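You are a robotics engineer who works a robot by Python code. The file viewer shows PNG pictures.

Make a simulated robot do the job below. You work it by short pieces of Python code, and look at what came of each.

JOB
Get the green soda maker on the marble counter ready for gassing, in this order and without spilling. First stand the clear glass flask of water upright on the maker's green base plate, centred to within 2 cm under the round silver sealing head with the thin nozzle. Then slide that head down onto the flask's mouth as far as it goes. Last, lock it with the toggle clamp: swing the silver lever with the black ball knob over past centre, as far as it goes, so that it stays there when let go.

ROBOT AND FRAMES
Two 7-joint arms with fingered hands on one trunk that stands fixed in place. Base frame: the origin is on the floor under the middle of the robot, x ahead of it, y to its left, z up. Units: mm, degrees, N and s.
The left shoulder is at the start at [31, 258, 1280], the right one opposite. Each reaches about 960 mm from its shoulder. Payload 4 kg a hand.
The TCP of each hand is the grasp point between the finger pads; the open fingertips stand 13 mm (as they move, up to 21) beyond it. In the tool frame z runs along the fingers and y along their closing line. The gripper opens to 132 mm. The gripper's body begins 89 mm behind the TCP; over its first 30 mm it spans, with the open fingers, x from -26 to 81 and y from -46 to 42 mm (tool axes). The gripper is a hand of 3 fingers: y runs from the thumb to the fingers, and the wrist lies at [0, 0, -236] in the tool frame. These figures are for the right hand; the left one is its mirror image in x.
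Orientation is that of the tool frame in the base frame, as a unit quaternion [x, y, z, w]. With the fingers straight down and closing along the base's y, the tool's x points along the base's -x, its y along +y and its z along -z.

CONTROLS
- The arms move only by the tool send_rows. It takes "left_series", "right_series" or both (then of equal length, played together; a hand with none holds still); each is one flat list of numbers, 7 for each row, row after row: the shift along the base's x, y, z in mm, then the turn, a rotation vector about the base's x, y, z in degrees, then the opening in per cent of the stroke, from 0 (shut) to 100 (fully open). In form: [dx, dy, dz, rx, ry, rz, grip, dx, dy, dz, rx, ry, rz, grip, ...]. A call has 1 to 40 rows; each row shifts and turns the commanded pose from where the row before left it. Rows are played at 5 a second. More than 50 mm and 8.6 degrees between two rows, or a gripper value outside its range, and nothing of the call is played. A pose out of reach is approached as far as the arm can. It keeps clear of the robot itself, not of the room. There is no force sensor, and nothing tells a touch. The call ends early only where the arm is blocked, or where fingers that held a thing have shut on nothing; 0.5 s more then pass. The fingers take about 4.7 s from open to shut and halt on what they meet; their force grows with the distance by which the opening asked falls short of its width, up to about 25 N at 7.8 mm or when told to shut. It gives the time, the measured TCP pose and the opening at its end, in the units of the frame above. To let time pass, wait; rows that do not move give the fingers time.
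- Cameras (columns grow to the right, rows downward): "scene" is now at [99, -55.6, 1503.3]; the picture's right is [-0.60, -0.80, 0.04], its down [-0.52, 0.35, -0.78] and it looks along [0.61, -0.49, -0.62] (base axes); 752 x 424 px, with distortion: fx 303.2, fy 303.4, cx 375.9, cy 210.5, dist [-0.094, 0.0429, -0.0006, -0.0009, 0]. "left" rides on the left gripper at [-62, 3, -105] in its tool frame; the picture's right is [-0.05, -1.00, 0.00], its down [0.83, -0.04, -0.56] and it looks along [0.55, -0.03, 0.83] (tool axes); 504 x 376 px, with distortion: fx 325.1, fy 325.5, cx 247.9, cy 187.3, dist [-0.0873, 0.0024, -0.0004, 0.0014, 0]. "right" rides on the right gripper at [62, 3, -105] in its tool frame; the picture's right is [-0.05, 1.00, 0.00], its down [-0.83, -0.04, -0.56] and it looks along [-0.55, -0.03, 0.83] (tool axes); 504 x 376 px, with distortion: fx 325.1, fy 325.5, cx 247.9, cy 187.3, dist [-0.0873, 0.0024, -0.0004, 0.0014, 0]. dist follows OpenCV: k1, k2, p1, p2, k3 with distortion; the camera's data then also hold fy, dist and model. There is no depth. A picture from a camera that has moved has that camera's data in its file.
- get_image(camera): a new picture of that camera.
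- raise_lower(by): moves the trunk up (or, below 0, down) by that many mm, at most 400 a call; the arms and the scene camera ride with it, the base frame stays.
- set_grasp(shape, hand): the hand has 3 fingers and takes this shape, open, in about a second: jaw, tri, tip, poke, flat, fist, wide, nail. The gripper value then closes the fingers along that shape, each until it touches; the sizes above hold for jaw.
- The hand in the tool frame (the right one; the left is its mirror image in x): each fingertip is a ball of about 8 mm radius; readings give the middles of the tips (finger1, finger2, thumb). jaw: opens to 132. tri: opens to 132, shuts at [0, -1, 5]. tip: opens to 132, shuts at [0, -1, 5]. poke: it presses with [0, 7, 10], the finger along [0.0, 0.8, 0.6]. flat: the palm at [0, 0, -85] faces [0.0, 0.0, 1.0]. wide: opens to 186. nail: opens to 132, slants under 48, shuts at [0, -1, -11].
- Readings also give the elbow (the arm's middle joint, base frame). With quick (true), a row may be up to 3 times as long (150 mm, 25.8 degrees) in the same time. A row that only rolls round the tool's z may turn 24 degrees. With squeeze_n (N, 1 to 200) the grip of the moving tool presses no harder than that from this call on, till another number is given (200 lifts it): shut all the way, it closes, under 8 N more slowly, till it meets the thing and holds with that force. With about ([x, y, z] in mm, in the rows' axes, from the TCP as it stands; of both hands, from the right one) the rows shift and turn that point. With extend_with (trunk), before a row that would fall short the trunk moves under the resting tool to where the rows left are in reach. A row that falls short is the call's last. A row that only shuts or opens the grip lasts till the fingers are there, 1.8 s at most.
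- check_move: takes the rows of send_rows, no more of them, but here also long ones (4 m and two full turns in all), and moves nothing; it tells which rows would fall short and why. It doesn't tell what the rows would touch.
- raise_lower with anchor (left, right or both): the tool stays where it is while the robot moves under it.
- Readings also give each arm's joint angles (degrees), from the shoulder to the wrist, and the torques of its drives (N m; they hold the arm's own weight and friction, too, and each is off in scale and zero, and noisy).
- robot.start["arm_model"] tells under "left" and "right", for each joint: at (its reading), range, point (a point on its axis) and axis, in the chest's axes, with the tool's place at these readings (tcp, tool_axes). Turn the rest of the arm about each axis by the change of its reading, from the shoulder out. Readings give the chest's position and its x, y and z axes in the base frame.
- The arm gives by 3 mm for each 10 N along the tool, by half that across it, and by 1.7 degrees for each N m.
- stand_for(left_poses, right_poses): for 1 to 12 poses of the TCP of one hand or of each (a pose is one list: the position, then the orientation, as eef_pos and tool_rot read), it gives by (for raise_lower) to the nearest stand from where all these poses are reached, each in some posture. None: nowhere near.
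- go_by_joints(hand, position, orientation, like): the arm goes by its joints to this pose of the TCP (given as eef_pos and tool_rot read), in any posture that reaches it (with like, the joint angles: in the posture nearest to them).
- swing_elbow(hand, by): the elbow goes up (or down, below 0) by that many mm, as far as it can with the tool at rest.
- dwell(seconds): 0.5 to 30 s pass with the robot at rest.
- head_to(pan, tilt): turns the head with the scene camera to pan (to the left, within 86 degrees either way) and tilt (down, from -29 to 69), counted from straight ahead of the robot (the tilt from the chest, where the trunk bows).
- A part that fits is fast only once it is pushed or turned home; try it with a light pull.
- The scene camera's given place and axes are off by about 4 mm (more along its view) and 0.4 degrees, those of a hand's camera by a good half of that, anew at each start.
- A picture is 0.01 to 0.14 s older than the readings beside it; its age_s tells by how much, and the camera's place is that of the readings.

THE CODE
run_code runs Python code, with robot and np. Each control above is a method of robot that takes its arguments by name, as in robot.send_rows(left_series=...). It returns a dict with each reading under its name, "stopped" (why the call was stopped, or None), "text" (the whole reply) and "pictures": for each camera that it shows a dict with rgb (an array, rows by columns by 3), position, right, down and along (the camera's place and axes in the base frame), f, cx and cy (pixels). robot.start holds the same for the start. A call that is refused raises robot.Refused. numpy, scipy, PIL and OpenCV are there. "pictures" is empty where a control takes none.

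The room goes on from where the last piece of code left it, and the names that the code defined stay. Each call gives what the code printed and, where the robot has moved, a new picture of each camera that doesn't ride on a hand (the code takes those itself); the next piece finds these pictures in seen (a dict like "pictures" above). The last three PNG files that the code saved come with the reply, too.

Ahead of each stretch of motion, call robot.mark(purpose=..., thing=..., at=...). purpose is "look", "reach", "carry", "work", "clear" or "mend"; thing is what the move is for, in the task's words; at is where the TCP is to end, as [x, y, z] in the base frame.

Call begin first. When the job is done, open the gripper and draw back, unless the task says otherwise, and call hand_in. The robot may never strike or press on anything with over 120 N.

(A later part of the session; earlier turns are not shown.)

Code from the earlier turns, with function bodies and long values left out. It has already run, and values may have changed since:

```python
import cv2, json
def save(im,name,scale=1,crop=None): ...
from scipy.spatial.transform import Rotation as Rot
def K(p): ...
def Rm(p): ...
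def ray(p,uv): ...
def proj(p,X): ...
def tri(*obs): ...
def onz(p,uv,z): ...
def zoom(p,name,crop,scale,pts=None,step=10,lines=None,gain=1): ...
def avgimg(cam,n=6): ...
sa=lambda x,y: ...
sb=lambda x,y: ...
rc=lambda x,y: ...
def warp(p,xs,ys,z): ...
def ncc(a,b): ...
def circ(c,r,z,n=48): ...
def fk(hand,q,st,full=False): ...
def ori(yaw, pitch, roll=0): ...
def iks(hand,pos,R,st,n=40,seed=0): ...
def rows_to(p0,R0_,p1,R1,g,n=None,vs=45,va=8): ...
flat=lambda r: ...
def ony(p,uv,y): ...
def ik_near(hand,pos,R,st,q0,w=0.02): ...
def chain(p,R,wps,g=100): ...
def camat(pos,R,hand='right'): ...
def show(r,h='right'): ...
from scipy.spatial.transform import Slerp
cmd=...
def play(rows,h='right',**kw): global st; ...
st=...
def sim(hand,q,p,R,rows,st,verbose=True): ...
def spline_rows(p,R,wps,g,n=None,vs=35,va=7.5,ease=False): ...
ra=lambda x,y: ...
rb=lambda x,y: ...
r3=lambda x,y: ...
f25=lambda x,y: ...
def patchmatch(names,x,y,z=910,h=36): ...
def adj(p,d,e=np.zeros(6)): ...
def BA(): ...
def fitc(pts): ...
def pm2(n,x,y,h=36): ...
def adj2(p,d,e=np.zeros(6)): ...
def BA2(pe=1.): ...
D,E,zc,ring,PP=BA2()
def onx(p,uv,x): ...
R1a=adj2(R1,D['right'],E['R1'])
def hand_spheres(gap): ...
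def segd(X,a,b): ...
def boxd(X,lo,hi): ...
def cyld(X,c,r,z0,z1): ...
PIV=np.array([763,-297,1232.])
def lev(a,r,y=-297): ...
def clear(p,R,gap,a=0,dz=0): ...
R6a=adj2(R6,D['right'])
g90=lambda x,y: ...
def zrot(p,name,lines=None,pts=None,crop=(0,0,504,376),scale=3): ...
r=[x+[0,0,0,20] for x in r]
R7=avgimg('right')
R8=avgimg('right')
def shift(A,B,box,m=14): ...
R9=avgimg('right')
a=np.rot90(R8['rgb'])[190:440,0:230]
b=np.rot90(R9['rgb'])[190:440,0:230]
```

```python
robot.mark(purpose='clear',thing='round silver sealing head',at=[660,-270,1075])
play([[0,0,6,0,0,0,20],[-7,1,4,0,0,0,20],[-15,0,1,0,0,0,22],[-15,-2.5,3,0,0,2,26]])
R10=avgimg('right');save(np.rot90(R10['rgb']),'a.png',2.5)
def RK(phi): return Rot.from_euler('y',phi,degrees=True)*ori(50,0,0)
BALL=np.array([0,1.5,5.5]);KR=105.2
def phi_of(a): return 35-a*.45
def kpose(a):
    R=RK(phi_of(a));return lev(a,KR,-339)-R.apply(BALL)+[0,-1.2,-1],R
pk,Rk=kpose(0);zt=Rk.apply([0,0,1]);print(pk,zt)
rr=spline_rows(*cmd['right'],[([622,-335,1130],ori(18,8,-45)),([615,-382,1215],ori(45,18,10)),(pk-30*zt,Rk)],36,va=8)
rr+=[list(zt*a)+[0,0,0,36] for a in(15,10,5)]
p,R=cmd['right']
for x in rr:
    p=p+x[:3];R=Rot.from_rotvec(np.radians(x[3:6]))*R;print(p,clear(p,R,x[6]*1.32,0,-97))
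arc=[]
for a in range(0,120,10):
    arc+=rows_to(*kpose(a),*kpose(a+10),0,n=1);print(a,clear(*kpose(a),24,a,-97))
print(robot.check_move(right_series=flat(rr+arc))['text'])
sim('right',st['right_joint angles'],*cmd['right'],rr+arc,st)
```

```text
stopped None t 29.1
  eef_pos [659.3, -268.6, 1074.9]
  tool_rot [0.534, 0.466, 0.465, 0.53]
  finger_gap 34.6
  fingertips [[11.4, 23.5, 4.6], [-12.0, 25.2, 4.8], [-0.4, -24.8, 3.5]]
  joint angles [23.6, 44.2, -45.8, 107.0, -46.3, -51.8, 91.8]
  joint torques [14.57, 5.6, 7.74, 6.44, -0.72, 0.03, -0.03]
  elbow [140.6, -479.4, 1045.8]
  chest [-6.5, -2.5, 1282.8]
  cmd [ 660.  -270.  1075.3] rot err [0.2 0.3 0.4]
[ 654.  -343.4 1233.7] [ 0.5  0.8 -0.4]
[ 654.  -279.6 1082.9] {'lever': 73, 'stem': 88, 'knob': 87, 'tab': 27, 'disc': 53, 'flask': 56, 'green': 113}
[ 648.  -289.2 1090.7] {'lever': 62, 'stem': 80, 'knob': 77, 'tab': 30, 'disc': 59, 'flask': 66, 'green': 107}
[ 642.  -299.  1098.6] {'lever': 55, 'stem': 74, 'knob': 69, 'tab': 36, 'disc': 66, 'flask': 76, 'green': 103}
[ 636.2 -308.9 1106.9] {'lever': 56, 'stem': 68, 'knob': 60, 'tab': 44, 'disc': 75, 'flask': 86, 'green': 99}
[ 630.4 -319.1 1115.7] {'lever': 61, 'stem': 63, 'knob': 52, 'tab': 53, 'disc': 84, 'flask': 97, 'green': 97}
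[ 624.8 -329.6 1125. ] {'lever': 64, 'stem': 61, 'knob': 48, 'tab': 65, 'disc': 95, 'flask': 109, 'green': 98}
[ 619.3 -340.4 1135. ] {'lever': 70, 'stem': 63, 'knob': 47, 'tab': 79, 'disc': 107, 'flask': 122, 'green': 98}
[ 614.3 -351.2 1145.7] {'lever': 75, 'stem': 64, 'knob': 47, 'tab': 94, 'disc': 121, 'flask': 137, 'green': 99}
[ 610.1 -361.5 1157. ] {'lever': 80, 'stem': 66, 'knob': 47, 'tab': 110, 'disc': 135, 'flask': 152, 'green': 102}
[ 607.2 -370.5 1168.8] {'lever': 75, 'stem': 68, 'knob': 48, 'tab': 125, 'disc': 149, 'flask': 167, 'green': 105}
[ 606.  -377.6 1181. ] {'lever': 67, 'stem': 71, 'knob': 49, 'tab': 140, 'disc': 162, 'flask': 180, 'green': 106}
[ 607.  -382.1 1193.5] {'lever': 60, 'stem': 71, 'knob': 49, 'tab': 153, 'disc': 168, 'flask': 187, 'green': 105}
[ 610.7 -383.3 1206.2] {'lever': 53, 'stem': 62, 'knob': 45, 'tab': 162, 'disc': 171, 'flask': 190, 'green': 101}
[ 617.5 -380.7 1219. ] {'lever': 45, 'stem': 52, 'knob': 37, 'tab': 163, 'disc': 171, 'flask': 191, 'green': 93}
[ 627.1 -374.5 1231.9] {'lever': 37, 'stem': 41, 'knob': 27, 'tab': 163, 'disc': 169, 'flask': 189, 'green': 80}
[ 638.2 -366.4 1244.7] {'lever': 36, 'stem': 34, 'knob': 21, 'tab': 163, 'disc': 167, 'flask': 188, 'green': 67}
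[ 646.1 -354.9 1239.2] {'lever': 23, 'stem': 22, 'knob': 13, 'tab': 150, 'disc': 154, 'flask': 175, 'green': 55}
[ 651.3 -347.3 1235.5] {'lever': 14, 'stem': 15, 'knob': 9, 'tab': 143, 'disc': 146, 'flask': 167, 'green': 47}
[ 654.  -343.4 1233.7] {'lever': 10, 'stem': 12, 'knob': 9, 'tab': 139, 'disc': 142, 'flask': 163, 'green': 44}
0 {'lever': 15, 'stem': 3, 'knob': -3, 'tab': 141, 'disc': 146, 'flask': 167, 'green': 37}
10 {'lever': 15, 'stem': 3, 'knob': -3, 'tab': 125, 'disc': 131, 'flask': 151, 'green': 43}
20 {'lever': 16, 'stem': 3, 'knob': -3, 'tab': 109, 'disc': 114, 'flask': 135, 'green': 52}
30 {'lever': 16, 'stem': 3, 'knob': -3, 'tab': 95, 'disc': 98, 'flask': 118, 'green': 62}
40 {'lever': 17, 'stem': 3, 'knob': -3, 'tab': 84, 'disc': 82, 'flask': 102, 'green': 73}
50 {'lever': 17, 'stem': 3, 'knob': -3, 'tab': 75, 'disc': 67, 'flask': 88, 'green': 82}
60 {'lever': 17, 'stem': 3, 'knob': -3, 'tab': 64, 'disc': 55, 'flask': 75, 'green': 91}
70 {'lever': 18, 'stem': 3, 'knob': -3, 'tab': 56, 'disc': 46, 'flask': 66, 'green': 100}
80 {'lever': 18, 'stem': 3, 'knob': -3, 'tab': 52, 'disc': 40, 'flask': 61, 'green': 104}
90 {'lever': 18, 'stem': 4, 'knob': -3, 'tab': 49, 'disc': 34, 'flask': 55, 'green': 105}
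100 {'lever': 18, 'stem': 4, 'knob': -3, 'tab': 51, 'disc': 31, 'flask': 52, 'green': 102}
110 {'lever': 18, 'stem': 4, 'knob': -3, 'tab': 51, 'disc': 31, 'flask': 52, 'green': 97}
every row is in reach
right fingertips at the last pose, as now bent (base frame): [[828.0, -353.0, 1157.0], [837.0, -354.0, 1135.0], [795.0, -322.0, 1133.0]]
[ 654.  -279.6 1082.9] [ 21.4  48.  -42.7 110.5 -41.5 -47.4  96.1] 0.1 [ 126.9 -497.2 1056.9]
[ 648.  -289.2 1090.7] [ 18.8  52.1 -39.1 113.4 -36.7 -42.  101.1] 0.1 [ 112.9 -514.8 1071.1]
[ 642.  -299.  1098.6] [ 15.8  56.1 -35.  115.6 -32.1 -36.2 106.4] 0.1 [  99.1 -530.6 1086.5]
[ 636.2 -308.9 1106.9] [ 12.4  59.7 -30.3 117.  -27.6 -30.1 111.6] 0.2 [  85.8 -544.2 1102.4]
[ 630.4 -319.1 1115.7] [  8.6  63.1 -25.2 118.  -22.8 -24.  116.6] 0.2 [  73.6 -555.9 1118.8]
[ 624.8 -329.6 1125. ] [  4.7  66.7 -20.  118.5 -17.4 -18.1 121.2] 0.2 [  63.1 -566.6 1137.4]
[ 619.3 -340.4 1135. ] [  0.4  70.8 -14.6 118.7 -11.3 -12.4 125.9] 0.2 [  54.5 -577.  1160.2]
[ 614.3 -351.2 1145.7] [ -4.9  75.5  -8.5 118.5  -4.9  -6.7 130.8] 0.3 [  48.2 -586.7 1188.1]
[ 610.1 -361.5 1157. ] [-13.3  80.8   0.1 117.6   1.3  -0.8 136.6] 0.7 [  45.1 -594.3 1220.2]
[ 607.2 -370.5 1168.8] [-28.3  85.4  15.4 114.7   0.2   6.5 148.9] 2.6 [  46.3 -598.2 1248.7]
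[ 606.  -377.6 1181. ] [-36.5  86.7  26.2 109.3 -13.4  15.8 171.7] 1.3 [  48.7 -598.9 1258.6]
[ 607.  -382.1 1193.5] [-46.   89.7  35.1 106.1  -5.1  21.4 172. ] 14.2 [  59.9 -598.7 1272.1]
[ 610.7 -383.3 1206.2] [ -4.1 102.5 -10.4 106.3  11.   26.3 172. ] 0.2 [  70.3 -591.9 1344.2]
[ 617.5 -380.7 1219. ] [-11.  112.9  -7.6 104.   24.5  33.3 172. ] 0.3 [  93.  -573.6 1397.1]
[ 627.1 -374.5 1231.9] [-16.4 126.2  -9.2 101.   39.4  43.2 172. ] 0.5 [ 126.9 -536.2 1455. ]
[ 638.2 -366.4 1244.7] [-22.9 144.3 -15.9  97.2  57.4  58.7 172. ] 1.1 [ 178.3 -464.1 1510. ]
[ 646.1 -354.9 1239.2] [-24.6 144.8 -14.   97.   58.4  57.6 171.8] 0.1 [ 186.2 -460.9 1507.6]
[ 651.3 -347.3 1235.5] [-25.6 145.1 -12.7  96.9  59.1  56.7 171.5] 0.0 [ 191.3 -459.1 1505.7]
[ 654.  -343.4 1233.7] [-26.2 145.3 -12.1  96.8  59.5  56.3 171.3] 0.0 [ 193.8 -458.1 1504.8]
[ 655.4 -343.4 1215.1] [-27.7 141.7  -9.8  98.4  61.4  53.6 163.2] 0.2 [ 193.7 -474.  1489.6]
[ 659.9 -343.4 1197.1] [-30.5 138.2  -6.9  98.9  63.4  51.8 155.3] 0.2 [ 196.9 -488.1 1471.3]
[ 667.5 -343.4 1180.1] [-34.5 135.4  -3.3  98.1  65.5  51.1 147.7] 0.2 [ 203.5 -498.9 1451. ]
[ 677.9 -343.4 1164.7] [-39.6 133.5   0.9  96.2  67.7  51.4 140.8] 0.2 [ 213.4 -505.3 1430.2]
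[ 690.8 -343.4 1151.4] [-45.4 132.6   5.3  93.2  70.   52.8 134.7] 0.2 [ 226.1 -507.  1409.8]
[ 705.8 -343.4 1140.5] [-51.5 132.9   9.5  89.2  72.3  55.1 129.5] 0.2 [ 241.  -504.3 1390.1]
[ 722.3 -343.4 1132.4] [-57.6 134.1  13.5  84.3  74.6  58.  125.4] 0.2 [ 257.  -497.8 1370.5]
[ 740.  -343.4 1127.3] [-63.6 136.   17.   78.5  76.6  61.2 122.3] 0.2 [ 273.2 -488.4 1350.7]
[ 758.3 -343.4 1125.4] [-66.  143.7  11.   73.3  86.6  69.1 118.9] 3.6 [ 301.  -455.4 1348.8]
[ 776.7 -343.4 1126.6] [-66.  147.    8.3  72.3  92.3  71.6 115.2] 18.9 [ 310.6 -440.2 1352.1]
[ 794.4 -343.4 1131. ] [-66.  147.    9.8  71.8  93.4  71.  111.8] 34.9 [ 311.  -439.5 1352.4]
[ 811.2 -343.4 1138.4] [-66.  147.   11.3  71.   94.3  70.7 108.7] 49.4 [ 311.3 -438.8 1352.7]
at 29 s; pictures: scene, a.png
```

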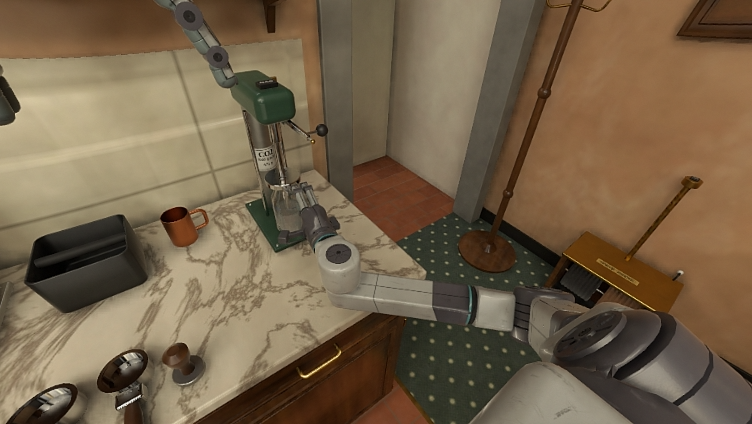

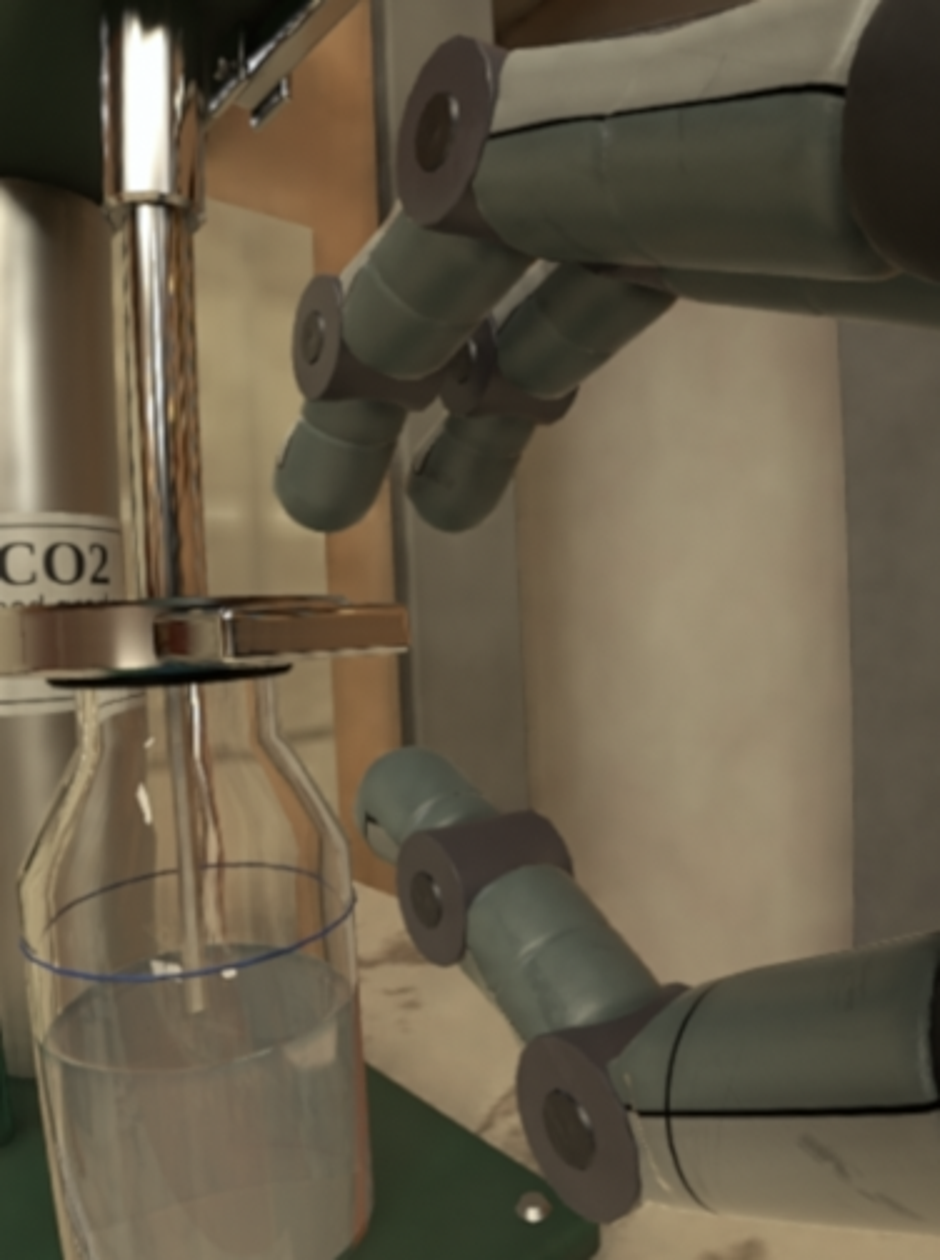

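```python
R10a=adj2(R10,D['right'])
pts=[[x,-293,1226.5] for x in range(733,794,10)]
zrot(R10a,'a.png',None,pts,crop=(430,40,504,160),scale=10)
zrot(R6a,'b.png',None,pts,crop=(305,75,370,135),scale=12)
zoom(R1a,'c.png',(355,25,420,65),14,pts=pts+[[x,-301,1226.5] for x in range(733,794,10)])
def plan(yaw,roll,ph0,ph1):
    def kp(a):
        R=Rot.from_euler('y',ph0+(ph1-ph0)*a/100,degrees=True)*ori(yaw,0,roll);return lev(a,KR,-339)-R.apply(BALL)+[0,-1.2,-.7],R
    pk,Rk=kp(0);zt=Rk.apply([0,0,1]);sl=Slerp([0,1],Rot.concatenate([cmd['right'][1],Rk]))
    rr=spline_rows(*cmd['right'],[([622,-335,1130],sl(.45)),(pk-50*zt+[0,0,-25],sl(.9)),(pk-28*zt,Rk)],36,vs=22,va=8)+[list(zt*a)+[0,0,0,36] for a in(14,9,5)]
    arc=sum([rows_to(*kp(a),*kp(a+10),0,n=1) for a in range(0,110,10)],[])
    return kp,rr,arc
for o in [(35,0,10,-20),(40,-20,10,-25),(45,-45,15,-25),(45,-90,15,-25),(35,-45,25,-20),(30,-30,25,-20),(35,-90,30,-20)]:
    kp,rr,arc=plan(*o);qa=sim('right',st['right_joint angles'],*cmd['right'],rr,st,False);qb=sim('right',qa,*kp(0),arc,st,False)
    print(o,qa,fk('right',qa,st,True)[2][3],'\n    ',qb,fk('right',qb,st,True)[2][[3,5]].ravel(),clear(*kp(0),48,0,-97),robot.check_move(right_series=flat(rr+arc))['text'].split('\n')[0])
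```

```text
(35, 0, 10, -20) [-42.9  98.   47.3 115.5 127.1  -7.5  63.5] [  96.1 -592.2 1313.7] 
     [-66.  147.   14.3  80.  111.1  71.8  92.4] [ 312.  -437.5 1353.4  587.5 -468.7 1087.3] {'lever': -1, 'stem': 6, 'knob': 9, 'tab': 148, 'disc': 150, 'flask': 171, 'green': 43} right hand would fall short: row 18, 19, 20, 21, 22, 23, 24, 25, 26, 27 (row 18: joint 1, 5 at its end (1 is at the shoulder); short by 8.0 mm and 2.0 degrees; another posture of the arm reaches the last pose; with extend_with the robot looks for a place from which the rows are in reach)
(40, -20, 10, -25) [-55.6  98.7  45.8 106.5  20.4  18.  143.2] [ 105.  -591.3 1299.8] 
     [-66.  147.   12.4  78.6 106.7  75.5  72. ] [ 311.6 -438.3 1352.9  590.2 -481.4 1091.6] {'lever': 5, 'stem': 11, 'knob': 9, 'tab': 146, 'disc': 157, 'flask': 178, 'green': 42} right hand would fall short: row 24, 25, 26 (row 24: joint 1, 2 at its end (1 is at the shoulder); short by 15.0 mm and 3.0 degrees; another posture of the arm reaches the last pose; with extend_with the robot looks for a place from which the rows are in reach)
(45, -45, 15, -25) [-39.4 104.8  26.6 101.6  21.3  27.5 124.9] [ 119.5 -583.9 1335.1] 
     [-66.  147.   11.   76.4 101.9  76.4  49.8] [ 311.2 -439.  1352.6  596.3 -493.8 1100.5] {'lever': 17, 'stem': 16, 'knob': 9, 'tab': 138, 'disc': 151, 'flask': 171, 'green': 33} right hand would fall short: row 22, 23, 24 (row 22: joint 1, 2 at its end (1 is at the shoulder); short by 20.0 mm and 4.0 degrees; another posture of the arm reaches the last pose; with extend_with the robot looks for a place from which the rows are in reach)
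(45, -90, 15, -25) [ 38.6  69.3 -30.2  90.  -42.2  39.3 124.7] [ 130.2 -571.1 1186.3] 
     [ 54.3  23.6 -21.2  27.6 -30.1  68.   45.1] [ 293.6 -384.7 1104.3  645.8 -507.4 1052. ] {'lever': 31, 'stem': 18, 'knob': 8, 'tab': 127, 'disc': 137, 'flask': 158, 'green': 30} every row is in reach
(35, -45, 25, -20) [-17.5 116.1   3.4 109.4  33.1  16.2 128.8] [ 114.2 -563.1 1410.9] 
     [-66.  147.   14.2  80.2 111.4  72.6  46.4] [ 312.  -437.5 1353.3  586.4 -468.7 1086.2] {'lever': 13, 'stem': 15, 'knob': 9, 'tab': 140, 'disc': 153, 'flask': 173, 'green': 34} right hand would fall short: row 24, 25 (row 24: joint 1, 2 at its end (1 is at the shoulder); short by 15.0 mm and 3.0 degrees; another posture of the arm reaches the last pose; with extend_with the robot looks for a place from which the rows are in reach)
(30, -30, 25, -20) [-14.6 116.4   2.9 114.4  42.6   7.3 135.3] [ 108.  -562.4 1416.3] 
     [-66.  147.   16.1  82.3 116.7  72.2  57.5] [ 312.4 -436.7 1353.8  580.2 -453.2 1079. ] {'lever': 0, 'stem': 9, 'knob': 9, 'tab': 145, 'disc': 156, 'flask': 177, 'green': 40} right hand would fall short: row 24, 25 (row 24: joint 1, 2 at its end (1 is at the shoulder); short by 10.0 mm and 2.0 degrees; another posture of the arm reaches the last pose; with extend_with the robot looks for a place from which the rows are in reach)
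(35, -90, 30, -20) [-18.6 118.    4.1 105.1  18.8  20.2 102. ] [ 120.5 -557.8 1418.8] 
     [-66.  147.   14.1  80.1 111.4  72.9   1.2] [ 312.  -437.6 1353.3  586.3 -469.2 1086.1] {'lever': 29, 'stem': 18, 'knob': 8, 'tab': 132, 'disc': 144, 'flask': 165, 'green': 22} right hand would fall short: row 24, 25 (row 24: joint 1, 2 at its end (1 is at the shoulder); short by 14.0 mm and 4.0 degrees; another posture of the arm reaches the last pose; with extend_with the robot looks for a place from which the rows are in reach)
at 29 s; pictures: scene, a.png, b.png, c.png
```

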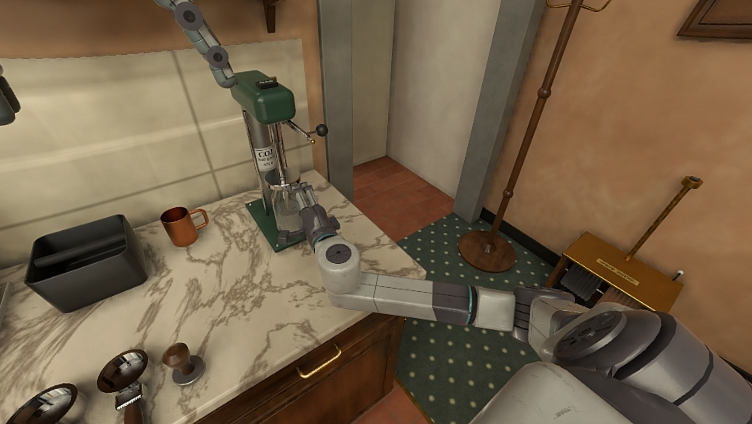

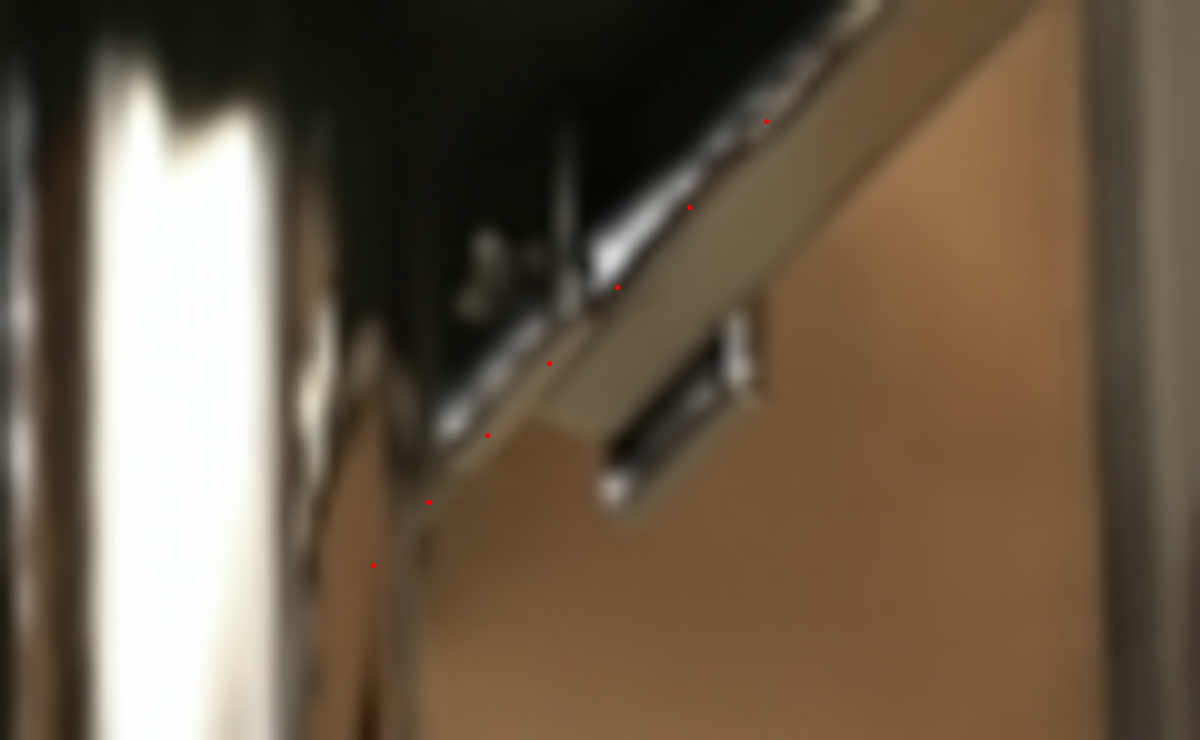

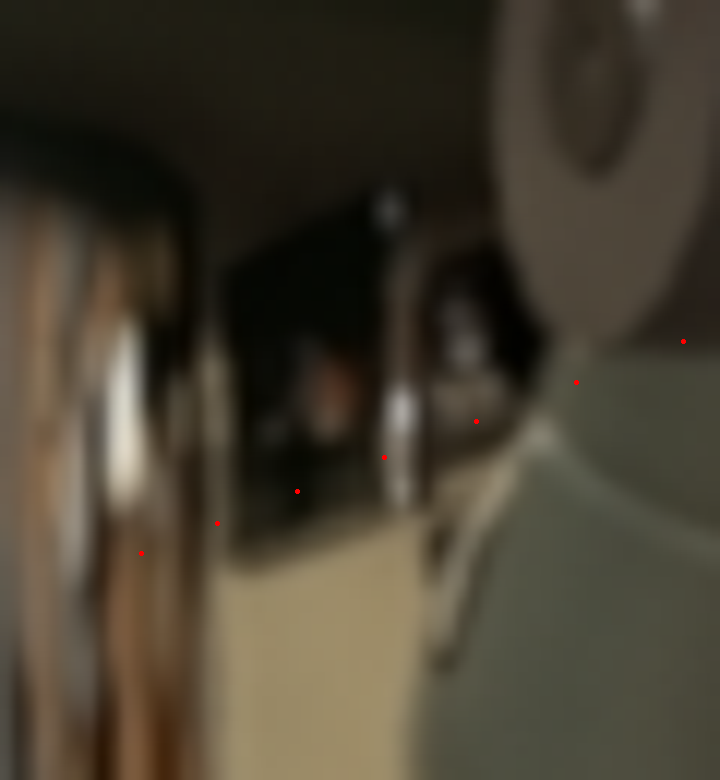

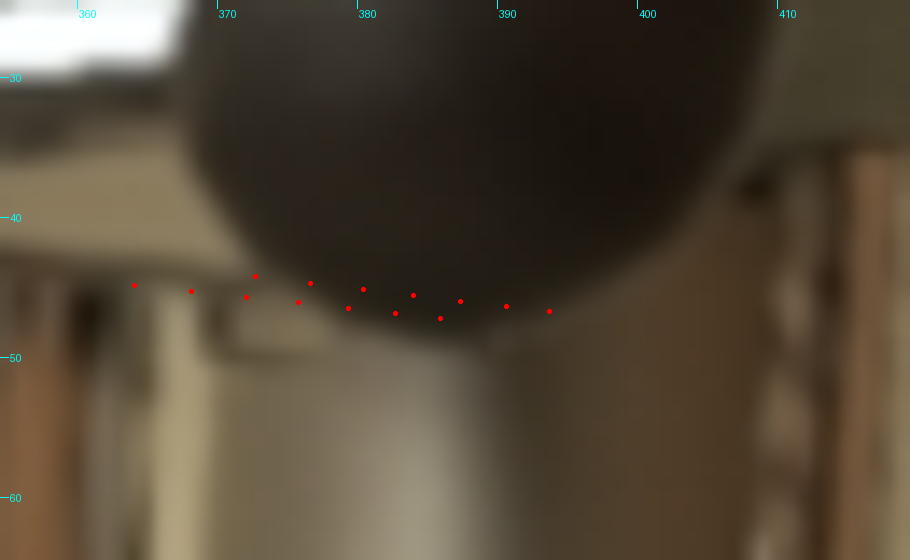

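```python
def plan(yaw,pitch,roll,ph,mp=-15):
    def kp(a):
        R=Rot.from_euler('y',ph*a/100,degrees=True)*ori(yaw,pitch,roll);return lev(a,KR,-339)-R.apply(BALL)+[0,-1.2,-.7],R
    pk,Rk=kp(0);zt=Rk.apply([0,0,1])
    rr=spline_rows(*cmd['right'],[([624,-335,1135],ori(-8+(yaw+8)*.45,mp,-90+(roll+90)*.45)),(pk-50*zt+[0,0,-18],ori(yaw-5,pitch-2,-90+(roll+90)*.9)),(pk-28*zt,Rk)],36,vs=22,va=8)+[list(zt*a)+[0,0,0,36] for a in(14,9,5)]
    arc=sum([rows_to(*kp(a),*kp(a+10),0,n=1) for a in range(0,110,10)],[])
    return kp,rr,arc
for o in [(45,-8,0,-15),(45,-5,0,-20),(48,-10,0,-10),(45,-5,-90,-20),(45,0,-90,-25),(45,-5,-30,-20)]:
    kp,rr,arc=plan(*o);qa=sim('right',st['right_joint angles'],*cmd['right'],rr,st,False);qb=sim('right',qa,*kp(0),arc,st,False)
    print(o,len(rr),qa,fk('right',qa,st,True)[2][3],'\n    ',qb,fk('right',qb,st,True)[2][[3,5]].ravel(),clear(*kp(0),48,0,-97),robot.check_move(right_series=flat(rr+arc))['text'].split('\n')[0])
```

```text
(45, -8, 0, -15) 18 [ 23.6  62.3 -21.6  94.5 -14.8  31.4 172. ] [ 115.8 -554.3 1133.2] 
     [ 52.9  29.1 -34.9  35.  -14.8  62.2 141.5] [ 279.  -408.4 1101.5  641.4 -505.  1055.3] {'lever': 4, 'stem': 11, 'knob': 9, 'tab': 148, 'disc': 148, 'flask': 169, 'green': 45} every row is in reach
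(45, -5, 0, -20) 18 [ 26.8  67.  -26.8  95.6 -11.7  30.  172. ] [ 114.  -566.  1158.1] 
     [ 54.1  29.  -37.8  33.2 -11.6  63.8 136.4] [ 282.9 -406.9 1105.9  644.  -506.  1052.3] {'lever': 4, 'stem': 11, 'knob': 9, 'tab': 148, 'disc': 148, 'flask': 169, 'green': 45} every row is in reach
(48, -10, 0, -10) 18 [ 25.   59.6 -21.4  91.  -15.8  36.8 172. ] [ 124.5 -546.  1122.6] 
     [ 55.2  29.4 -37.2  32.1 -16.3  64.7 147.5] [ 285.4 -409.2 1111.5  645.6 -512.7 1064.2] {'lever': 5, 'stem': 12, 'knob': 9, 'tab': 147, 'disc': 147, 'flask': 168, 'green': 44} every row is in reach
(45, -5, -90, -20) 13 [ 49.8  79.2 -50.8 108.1 -89.9  -3.9 172. ] [ 107.6 -588.  1234.8] 
     [  96.9   48.2 -129.6   72.3  -90.   -56.   172. ] [ 275.7 -496.  1275.2  552.5 -368.7 1058.6] {'lever': 31, 'stem': 19, 'knob': 8, 'tab': 116, 'disc': 128, 'flask': 148, 'green': 39} every row is in reach
(45, 0, -90, -25) 13 [ 24.6  52.3  -7.2  89.3 -52.8  43.2 112. ] [ 135.4 -525.2 1095.5] 
     [ 53.7  21.   -9.4  27.6 -43.3  69.   49. ] [ 295.1 -376.  1100.5  644.  -507.6 1055.8] {'lever': 30, 'stem': 18, 'knob': 8, 'tab': 120, 'disc': 131, 'flask': 152, 'green': 36} every row is in reach
(45, -5, -30, -20) 15 [ 22.7  45.9  -2.7  88.9 -53.6  44.4 168.4] [ 138.2 -501.7 1067. ] 
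     [ 53.9  20.1  -7.3  26.6 -44.5  70.2 112.2] [ 297.1 -372.  1101.   644.4 -506.  1051.8] {'lever': 12, 'stem': 13, 'knob': 9, 'tab': 137, 'disc': 150, 'flask': 170, 'green': 41} every row is in reach
at 29 s; pictures: scene
```

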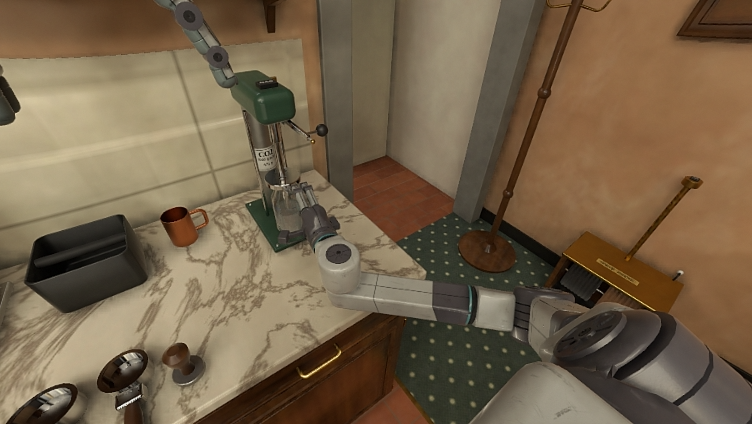

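```python
def kp(a):
    R=Rot.from_euler('y',-14*a/100,degrees=True)*ori(44,-2,-80-55*a/100);return lev(a,KR,-339)-R.apply(BALL)+[0,-1.2,-.7],R
pk,Rk=kp(0);zt=Rk.apply([0,0,1]);qn=np.array(st['right_joint angles']);off=fk('right',qn,st)[0]-cmd['right'][0]
qa,e=ik_near('right',pk-45*zt+off,Rk,st,[24.6,55,-12,92,-45,40,115]);print(qa,e)
w=[]
for t in (.33,.66,1):
    p,M=fk('right',qn+(qa-qn)*t,st);w.append((p-off,Rot.from_matrix(M)));z=M[:,2];print(p-off,np.degrees([np.arctan2(z[1],z[0]),-np.arcsin(z[2])]),clear(*w[-1],48,0,-97))
w2=[([634,-315,1120],w[0][1]),([618,-360,1178],w[1][1]),(pk-42*zt+[0,0,-6],Rk)]
rr=spline_rows(*cmd['right'],w2,36,vs=22,va=8)+[list(zt*a+[0,0,b])+[0,0,0,36] for a,b in((16,5),(13,1),(9,0),(4,0))]
arc=sum([rows_to(*kp(a),*kp(a+10),0,n=1) for a in range(0,110,10)],[])
p,R=cmd['right']
for x in rr:
    p=p+x[:3];R=Rot.from_rotvec(np.radians(x[3:6]))*R;print(p,clear(p,R,x[6]*1.32,0,-97))
for a in (30,60,80,90,100,110):print(a,clear(*kp(a),24,a,-97))
print(robot.check_move(right_series=flat(rr+arc))['text'])
sim('right',qn,*cmd['right'],rr+arc,st)
```

```text
[ 13.1  57.   -0.5  94.  -42.5  41.1 115. ] 0.0029981728776685775
[ 692.2 -301.7 1121.6] [ 8.7 -2.8] {'lever': 35, 'stem': 40, 'knob': 33, 'tab': 2, 'disc': 17, 'flask': 34, 'green': 67}
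[ 679.9 -336.9 1174.3] [25.8 -4. ] {'lever': 24, 'stem': 3, 'knob': -13, 'tab': 59, 'disc': 71, 'flask': 92, 'green': 34}
[ 621.4 -375.  1228.1] [44. -2.] {'lever': 61, 'stem': 51, 'knob': 33, 'tab': 147, 'disc': 161, 'flask': 181, 'green': 82}
[ 651.5 -284.  1088.9] {'lever': 69, 'stem': 85, 'knob': 83, 'tab': 25, 'disc': 53, 'flask': 60, 'green': 111}
[ 643.1 -298.1 1102.9] {'lever': 57, 'stem': 74, 'knob': 68, 'tab': 31, 'disc': 63, 'flask': 73, 'green': 103}
[ 635.3 -312.5 1117.4] {'lever': 50, 'stem': 64, 'knob': 55, 'tab': 43, 'disc': 74, 'flask': 86, 'green': 97}
[ 628.2 -327.2 1132.8] {'lever': 42, 'stem': 56, 'knob': 45, 'tab': 59, 'disc': 87, 'flask': 101, 'green': 90}
[ 622.5 -341.3 1149.1] {'lever': 40, 'stem': 48, 'knob': 38, 'tab': 76, 'disc': 101, 'flask': 118, 'green': 85}
[ 618.9 -353.6 1166.3] {'lever': 42, 'stem': 42, 'knob': 28, 'tab': 94, 'disc': 116, 'flask': 134, 'green': 82}
[ 618.1 -362.8 1184.4] {'lever': 44, 'stem': 39, 'knob': 23, 'tab': 110, 'disc': 130, 'flask': 148, 'green': 80}
[ 620.1 -368.7 1203.1] {'lever': 49, 'stem': 40, 'knob': 22, 'tab': 125, 'disc': 142, 'flask': 161, 'green': 79}
[ 623.5 -373.  1222.2] {'lever': 57, 'stem': 46, 'knob': 27, 'tab': 140, 'disc': 155, 'flask': 175, 'green': 79}
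[ 635.  -361.8 1227.7] {'lever': 49, 'stem': 35, 'knob': 18, 'tab': 134, 'disc': 147, 'flask': 168, 'green': 63}
[ 644.4 -352.8 1229.2] {'lever': 42, 'stem': 27, 'knob': 11, 'tab': 126, 'disc': 140, 'flask': 160, 'green': 50}
[ 650.8 -346.6 1229.5] {'lever': 37, 'stem': 22, 'knob': 9, 'tab': 120, 'disc': 134, 'flask': 154, 'green': 41}
[ 653.7 -343.8 1229.6] {'lever': 34, 'stem': 20, 'knob': 8, 'tab': 118, 'disc': 132, 'flask': 152, 'green': 37}
30 {'lever': 23, 'stem': 7, 'knob': -2, 'tab': 84, 'disc': 92, 'flask': 112, 'green': 52}
60 {'lever': 19, 'stem': 4, 'knob': -2, 'tab': 62, 'disc': 49, 'flask': 69, 'green': 74}
80 {'lever': 18, 'stem': 3, 'knob': -2, 'tab': 56, 'disc': 36, 'flask': 57, 'green': 81}
90 {'lever': 17, 'stem': 3, 'knob': -2, 'tab': 56, 'disc': 38, 'flask': 59, 'green': 84}
100 {'lever': 16, 'stem': 3, 'knob': -2, 'tab': 57, 'disc': 37, 'flask': 58, 'green': 86}
110 {'lever': 16, 'stem': 2, 'knob': -2, 'tab': 64, 'disc': 39, 'flask': 60, 'green': 85}
every row is in reach
right fingertips at the last pose, as now bent (base frame): [[781.0, -321.0, 1133.0], [785.0, -332.0, 1154.0], [818.0, -354.0, 1119.0]]
[ 651.5 -284.  1088.9] [ 20.9  50.4 -42.7 109.9 -46.2 -44.7  97.3] 0.3 [ 122.2 -507.2 1065.8]
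[ 643.1 -298.1 1102.9] [ 17.5  56.4 -38.2 111.6 -48.  -36.6 104.9] 0.4 [ 103.9 -531.  1088.8]
[ 635.3 -312.5 1117.4] [ 12.9  61.1 -31.6 111.9 -52.5 -28.1 114.3] 0.7 [  86.  -548.2 1108.9]
[ 628.2 -327.2 1132.8] [  6.1  62.6 -21.1 111.2 -59.7 -18.4 124.4] 1.2 [  67.5 -555.3 1116.3]
[ 622.5 -341.3 1149.1] [ -0.7  55.8  -6.5 110.  -64.6  -3.8 126.1] 1.4 [  47.6 -537.9 1085.5]
[ 618.9 -353.6 1166.3] [ -1.4  50.3   1.4 108.2 -61.5   9.4 121.3] 0.5 [  43.2 -520.7 1062.7]
[ 618.1 -362.8 1184.4] [  1.   49.8   4.6 105.  -56.8  20.4 118.9] 0.2 [  52.1 -520.1 1062.7]
[ 620.1 -368.7 1203.1] [  6.1  51.5   4.4 100.  -51.7  31.5 117.6] 0.2 [  71.1 -526.4 1073.3]
[ 623.5 -373.  1222.2] [ 13.9  53.7   1.   93.1 -47.1  42.9 117. ] 0.2 [  97.5 -533.1 1089.4]
[ 635.  -361.8 1227.7] [ 17.6  53.5  -2.4  92.2 -48.1  41.8 118.1] 0.1 [ 110.5 -531.3 1091.9]
[ 644.4 -352.8 1229.2] [ 20.4  53.   -4.9  91.4 -49.   41.1 118.7] 0.1 [ 120.4 -528.4 1092.3]
[ 650.8 -346.6 1229.5] [ 22.2  52.4  -6.6  90.7 -49.7  40.6 119. ] 0.1 [ 127.3 -526.  1092.2]
[ 653.7 -343.8 1229.6] [ 23.   52.2  -7.3  90.4 -50.   40.4 119.2] 0.0 [ 130.4 -524.9 1092.2]
[ 655.4 -343.9 1211.2] [ 21.4  48.7  -5.6  89.2 -50.9  41.6 110. ] 0.1 [ 130.  -512.1 1075.3]
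[ 660.3 -344.  1193.4] [ 21.   45.1  -4.5  87.1 -51.7  43.2 100.6] 0.1 [ 132.8 -497.9 1060.2]
[ 668.2 -344.1 1176.7] [ 21.5  41.6  -3.9  84.2 -52.4  45.   91.2] 0.1 [ 139.1 -482.9 1047.8]
[ 678.9 -344.2 1161.7] [ 22.8  38.3  -3.7  80.6 -53.   46.9  81.6] 0.1 [ 148.6 -467.7 1038.5]
[ 692.  -344.3 1148.7] [ 24.9  35.1  -3.6  76.3 -53.4  49.   72.1] 0.2 [ 161.2 -452.8 1032.8]
[ 707.2 -344.4 1138.1] [ 27.6  32.3  -3.6  71.3 -53.7  51.1  62.7] 0.2 [ 176.5 -438.7 1030.7]
[ 723.9 -344.5 1130.4] [ 30.8  29.7  -3.7  65.8 -53.9  53.2  53.2] 0.2 [ 194.2 -425.5 1032.5]
[ 741.7 -344.6 1125.6] [ 34.6  27.4  -3.9  59.7 -54.   55.4  43.9] 0.2 [ 213.5 -413.4 1038.3]
[ 760.1 -344.7 1124.1] [ 38.9  25.4  -4.1  53.2 -54.   57.5  34.5] 0.2 [ 234.1 -402.5 1048.1]
[ 778.5 -344.8 1125.7] [ 43.6  23.6  -4.4  46.1 -53.9  59.7  25.1] 0.3 [ 255.3 -392.8 1062.3]
[ 796.3 -344.8 1130.5] [ 48.8  22.1  -4.7  38.4 -53.6  62.   15.7] 0.3 [ 276.7 -384.1 1081. ]
at 29 s; pictures: scene
```

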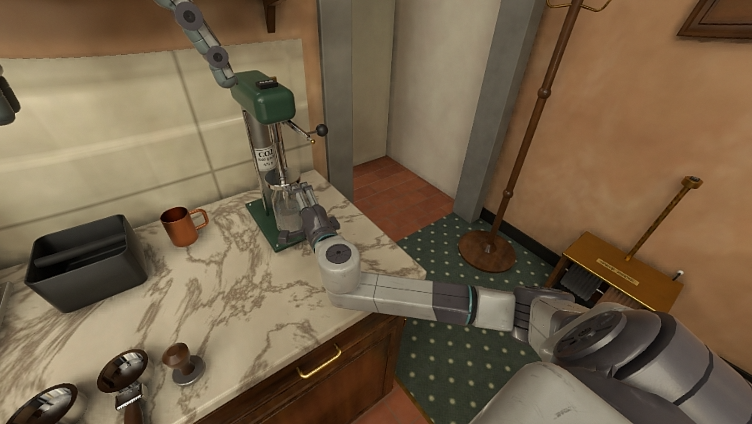

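```python
robot.mark(purpose='reach',thing='black ball knob of the silver lever',at=[float(x) for x in pk])
play(rr)
R11=avgimg('right');S11=avgimg('scene');R11a=adj2(R11,D['right'])
Rt=Rot.from_quat(st['right_tool_rot']);tips=np.array(st['right_eef_pos'])+Rt.apply(st['right_fingertips'])
zrot(R11a,'a.png',None,[PP['knob'],PP['gold'],PIV]+list(tips),scale=3)
print(Rt.inv().apply(PP['knob']-st['right_eef_pos']))
```

```text
stopped None t 31.9
  eef_pos [653.6, -342.2, 1230.0]
  tool_rot [0.327, 0.614, 0.684, 0.22]
  finger_gap 47.4
  fingertips [[12.1, 31.3, 5.0], [-12.7, 32.1, 4.8], [-0.3, -33.2, 4.5]]
  joint angles [23.0, 48.1, -3.1, 89.8, -56.7, 44.1, 122.8]
  joint torques [15.27, 11.79, 7.95, 5.66, 0.74, -0.45, -0.05]
  elbow [134.5, -512.6, 1075.9]
  chest [-4.8, -3.1, 1282.1]
  cmd [ 653.7 -343.8 1229.6] rot err [0.  0.3 0.1]
[-0.2  2.1  5.3]
at 32 s; pictures: scene, a.png
```

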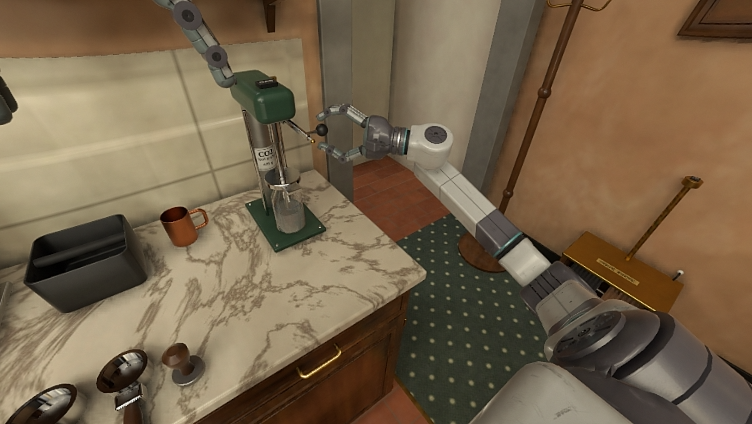

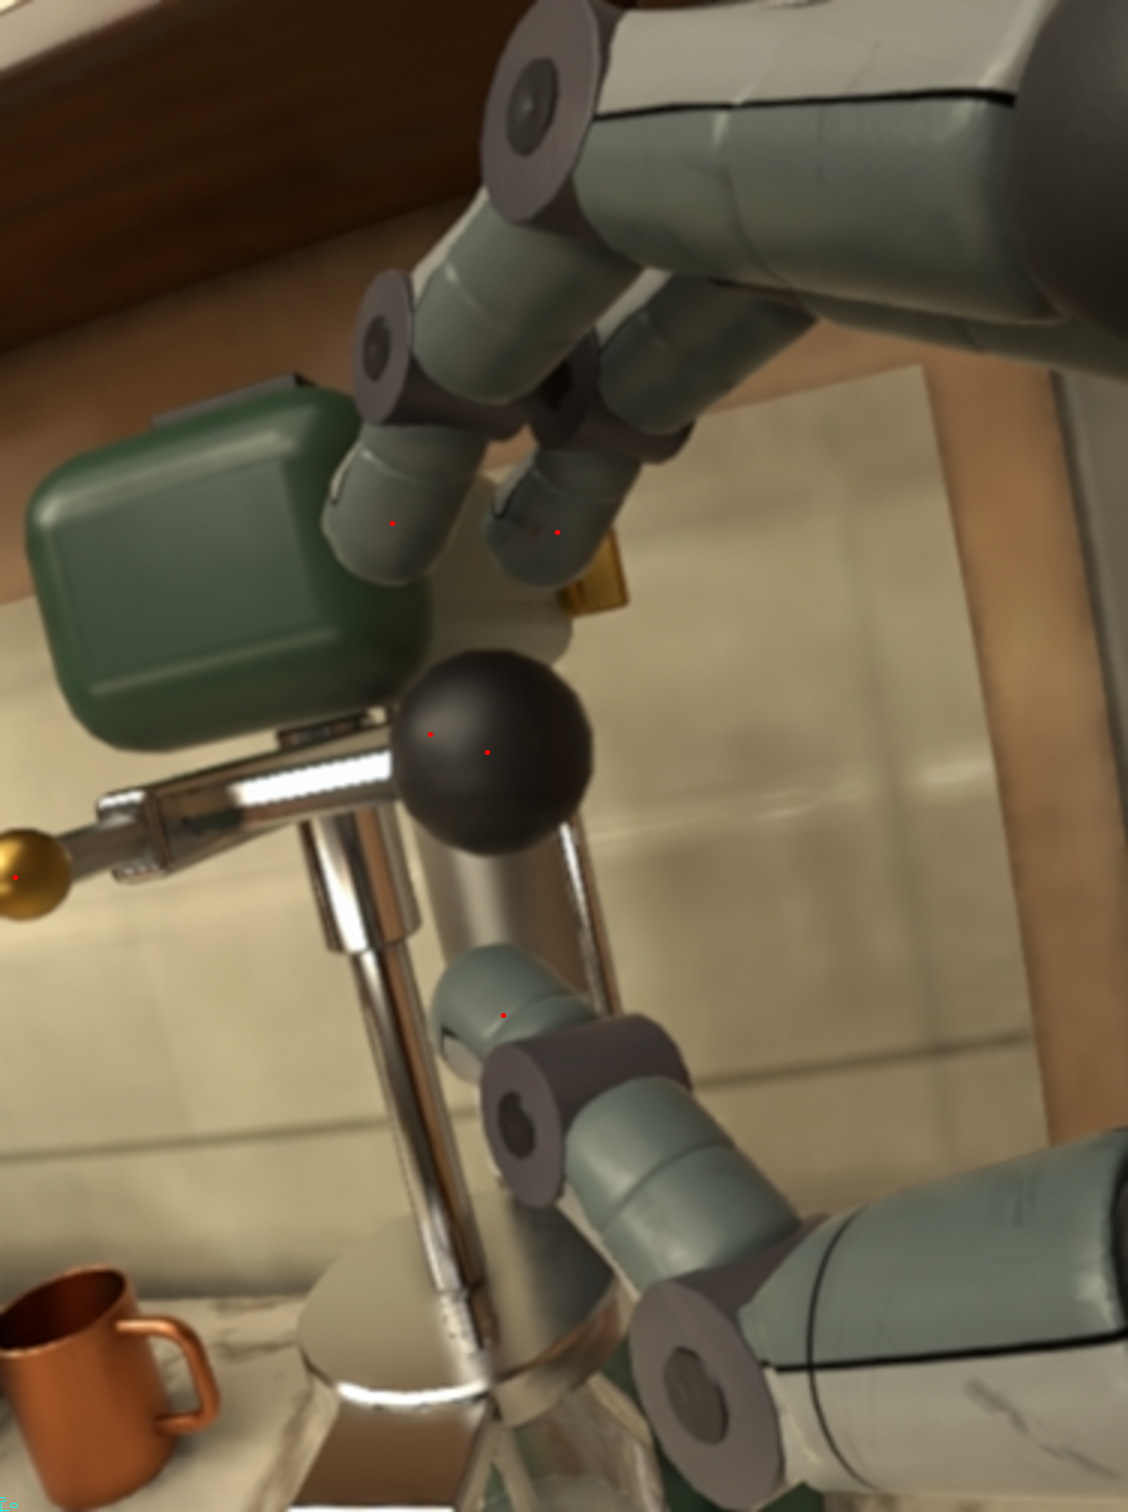

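```python
play([[0,0,0,0,0,0,0]],squeeze_n=15)
R12=avgimg('right');save(np.rot90(R12['rgb']),'a.png',2)
ang=0
def swing(angs,**kw):
    global ang
    r=[]
    for a in angs:
        r+=rows_to(*kp(ang),*kp(a),0,n=1);ang=a
    return play(r,**kw)
if 12<st['right_finger_gap']<30:
    robot.mark(purpose='work',thing='silver lever with the black ball knob',at=[float(x) for x in kp(100)[0]])
    swing([3,9,17,26,35,44,53,61,67,71])
    R13=avgimg('right');S13=avgimg('scene');S13a=adj2(S13,D['scene'])
    zrot(adj2(R13,D['right']),'b.png',None,[lev(ang,KR,-339),lev(ang,144.6),PIV],scale=2)
    zoom(S13a,'c.png',(240,100,370,240),8,pts=[lev(ang,KR,-339),lev(ang,144.6),PIV])
```

```text
stopped None t 34.0
  eef_pos [654.0, -341.2, 1230.8]
  tool_rot [0.327, 0.614, 0.684, 0.22]
  finger_gap 21.2
  fingertips [[11.7, 16.1, 4.9], [-11.7, 19.0, 5.1], [-0.1, -19.1, 4.5]]
  joint angles [23.1, 48.1, -3.2, 89.8, -56.8, 43.9, 122.8]
  joint torques [15.17, 11.96, 8.51, 5.78, 0.75, -0.36, 0.03]
  elbow [138.4, -510.0, 1078.0]
  chest [-4.9, -2.9, 1282.1]
  cmd [ 653.7 -343.8 1229.6] rot err [0.  0.3 0.1]
stopped None t 36.6
  eef_pos [724.4, -345.2, 1127.2]
  tool_rot [0.054, 0.647, 0.577, 0.494]
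  finger_gap 19.8
  fingertips [[12.1, 12.8, 3.3], [-12.3, 16.7, 4.7], [0.3, -17.6, 4.1]]
  joint angles [31.1, 27.1, 0.2, 64.8, -58.6, 55.7, 53.7]
  joint torques [21.93, 6.91, 3.99, 9.79, 0.89, -0.04, 0.02]
  elbow [199.3, -414.7, 1026.1]
  chest [-4.8, -3.5, 1282.1]
  cmd [ 725.6 -344.5 1129.8] rot err [0.  0.3 0. ]
at 37 s; pictures: scene, a.png, b.png, c.png
```

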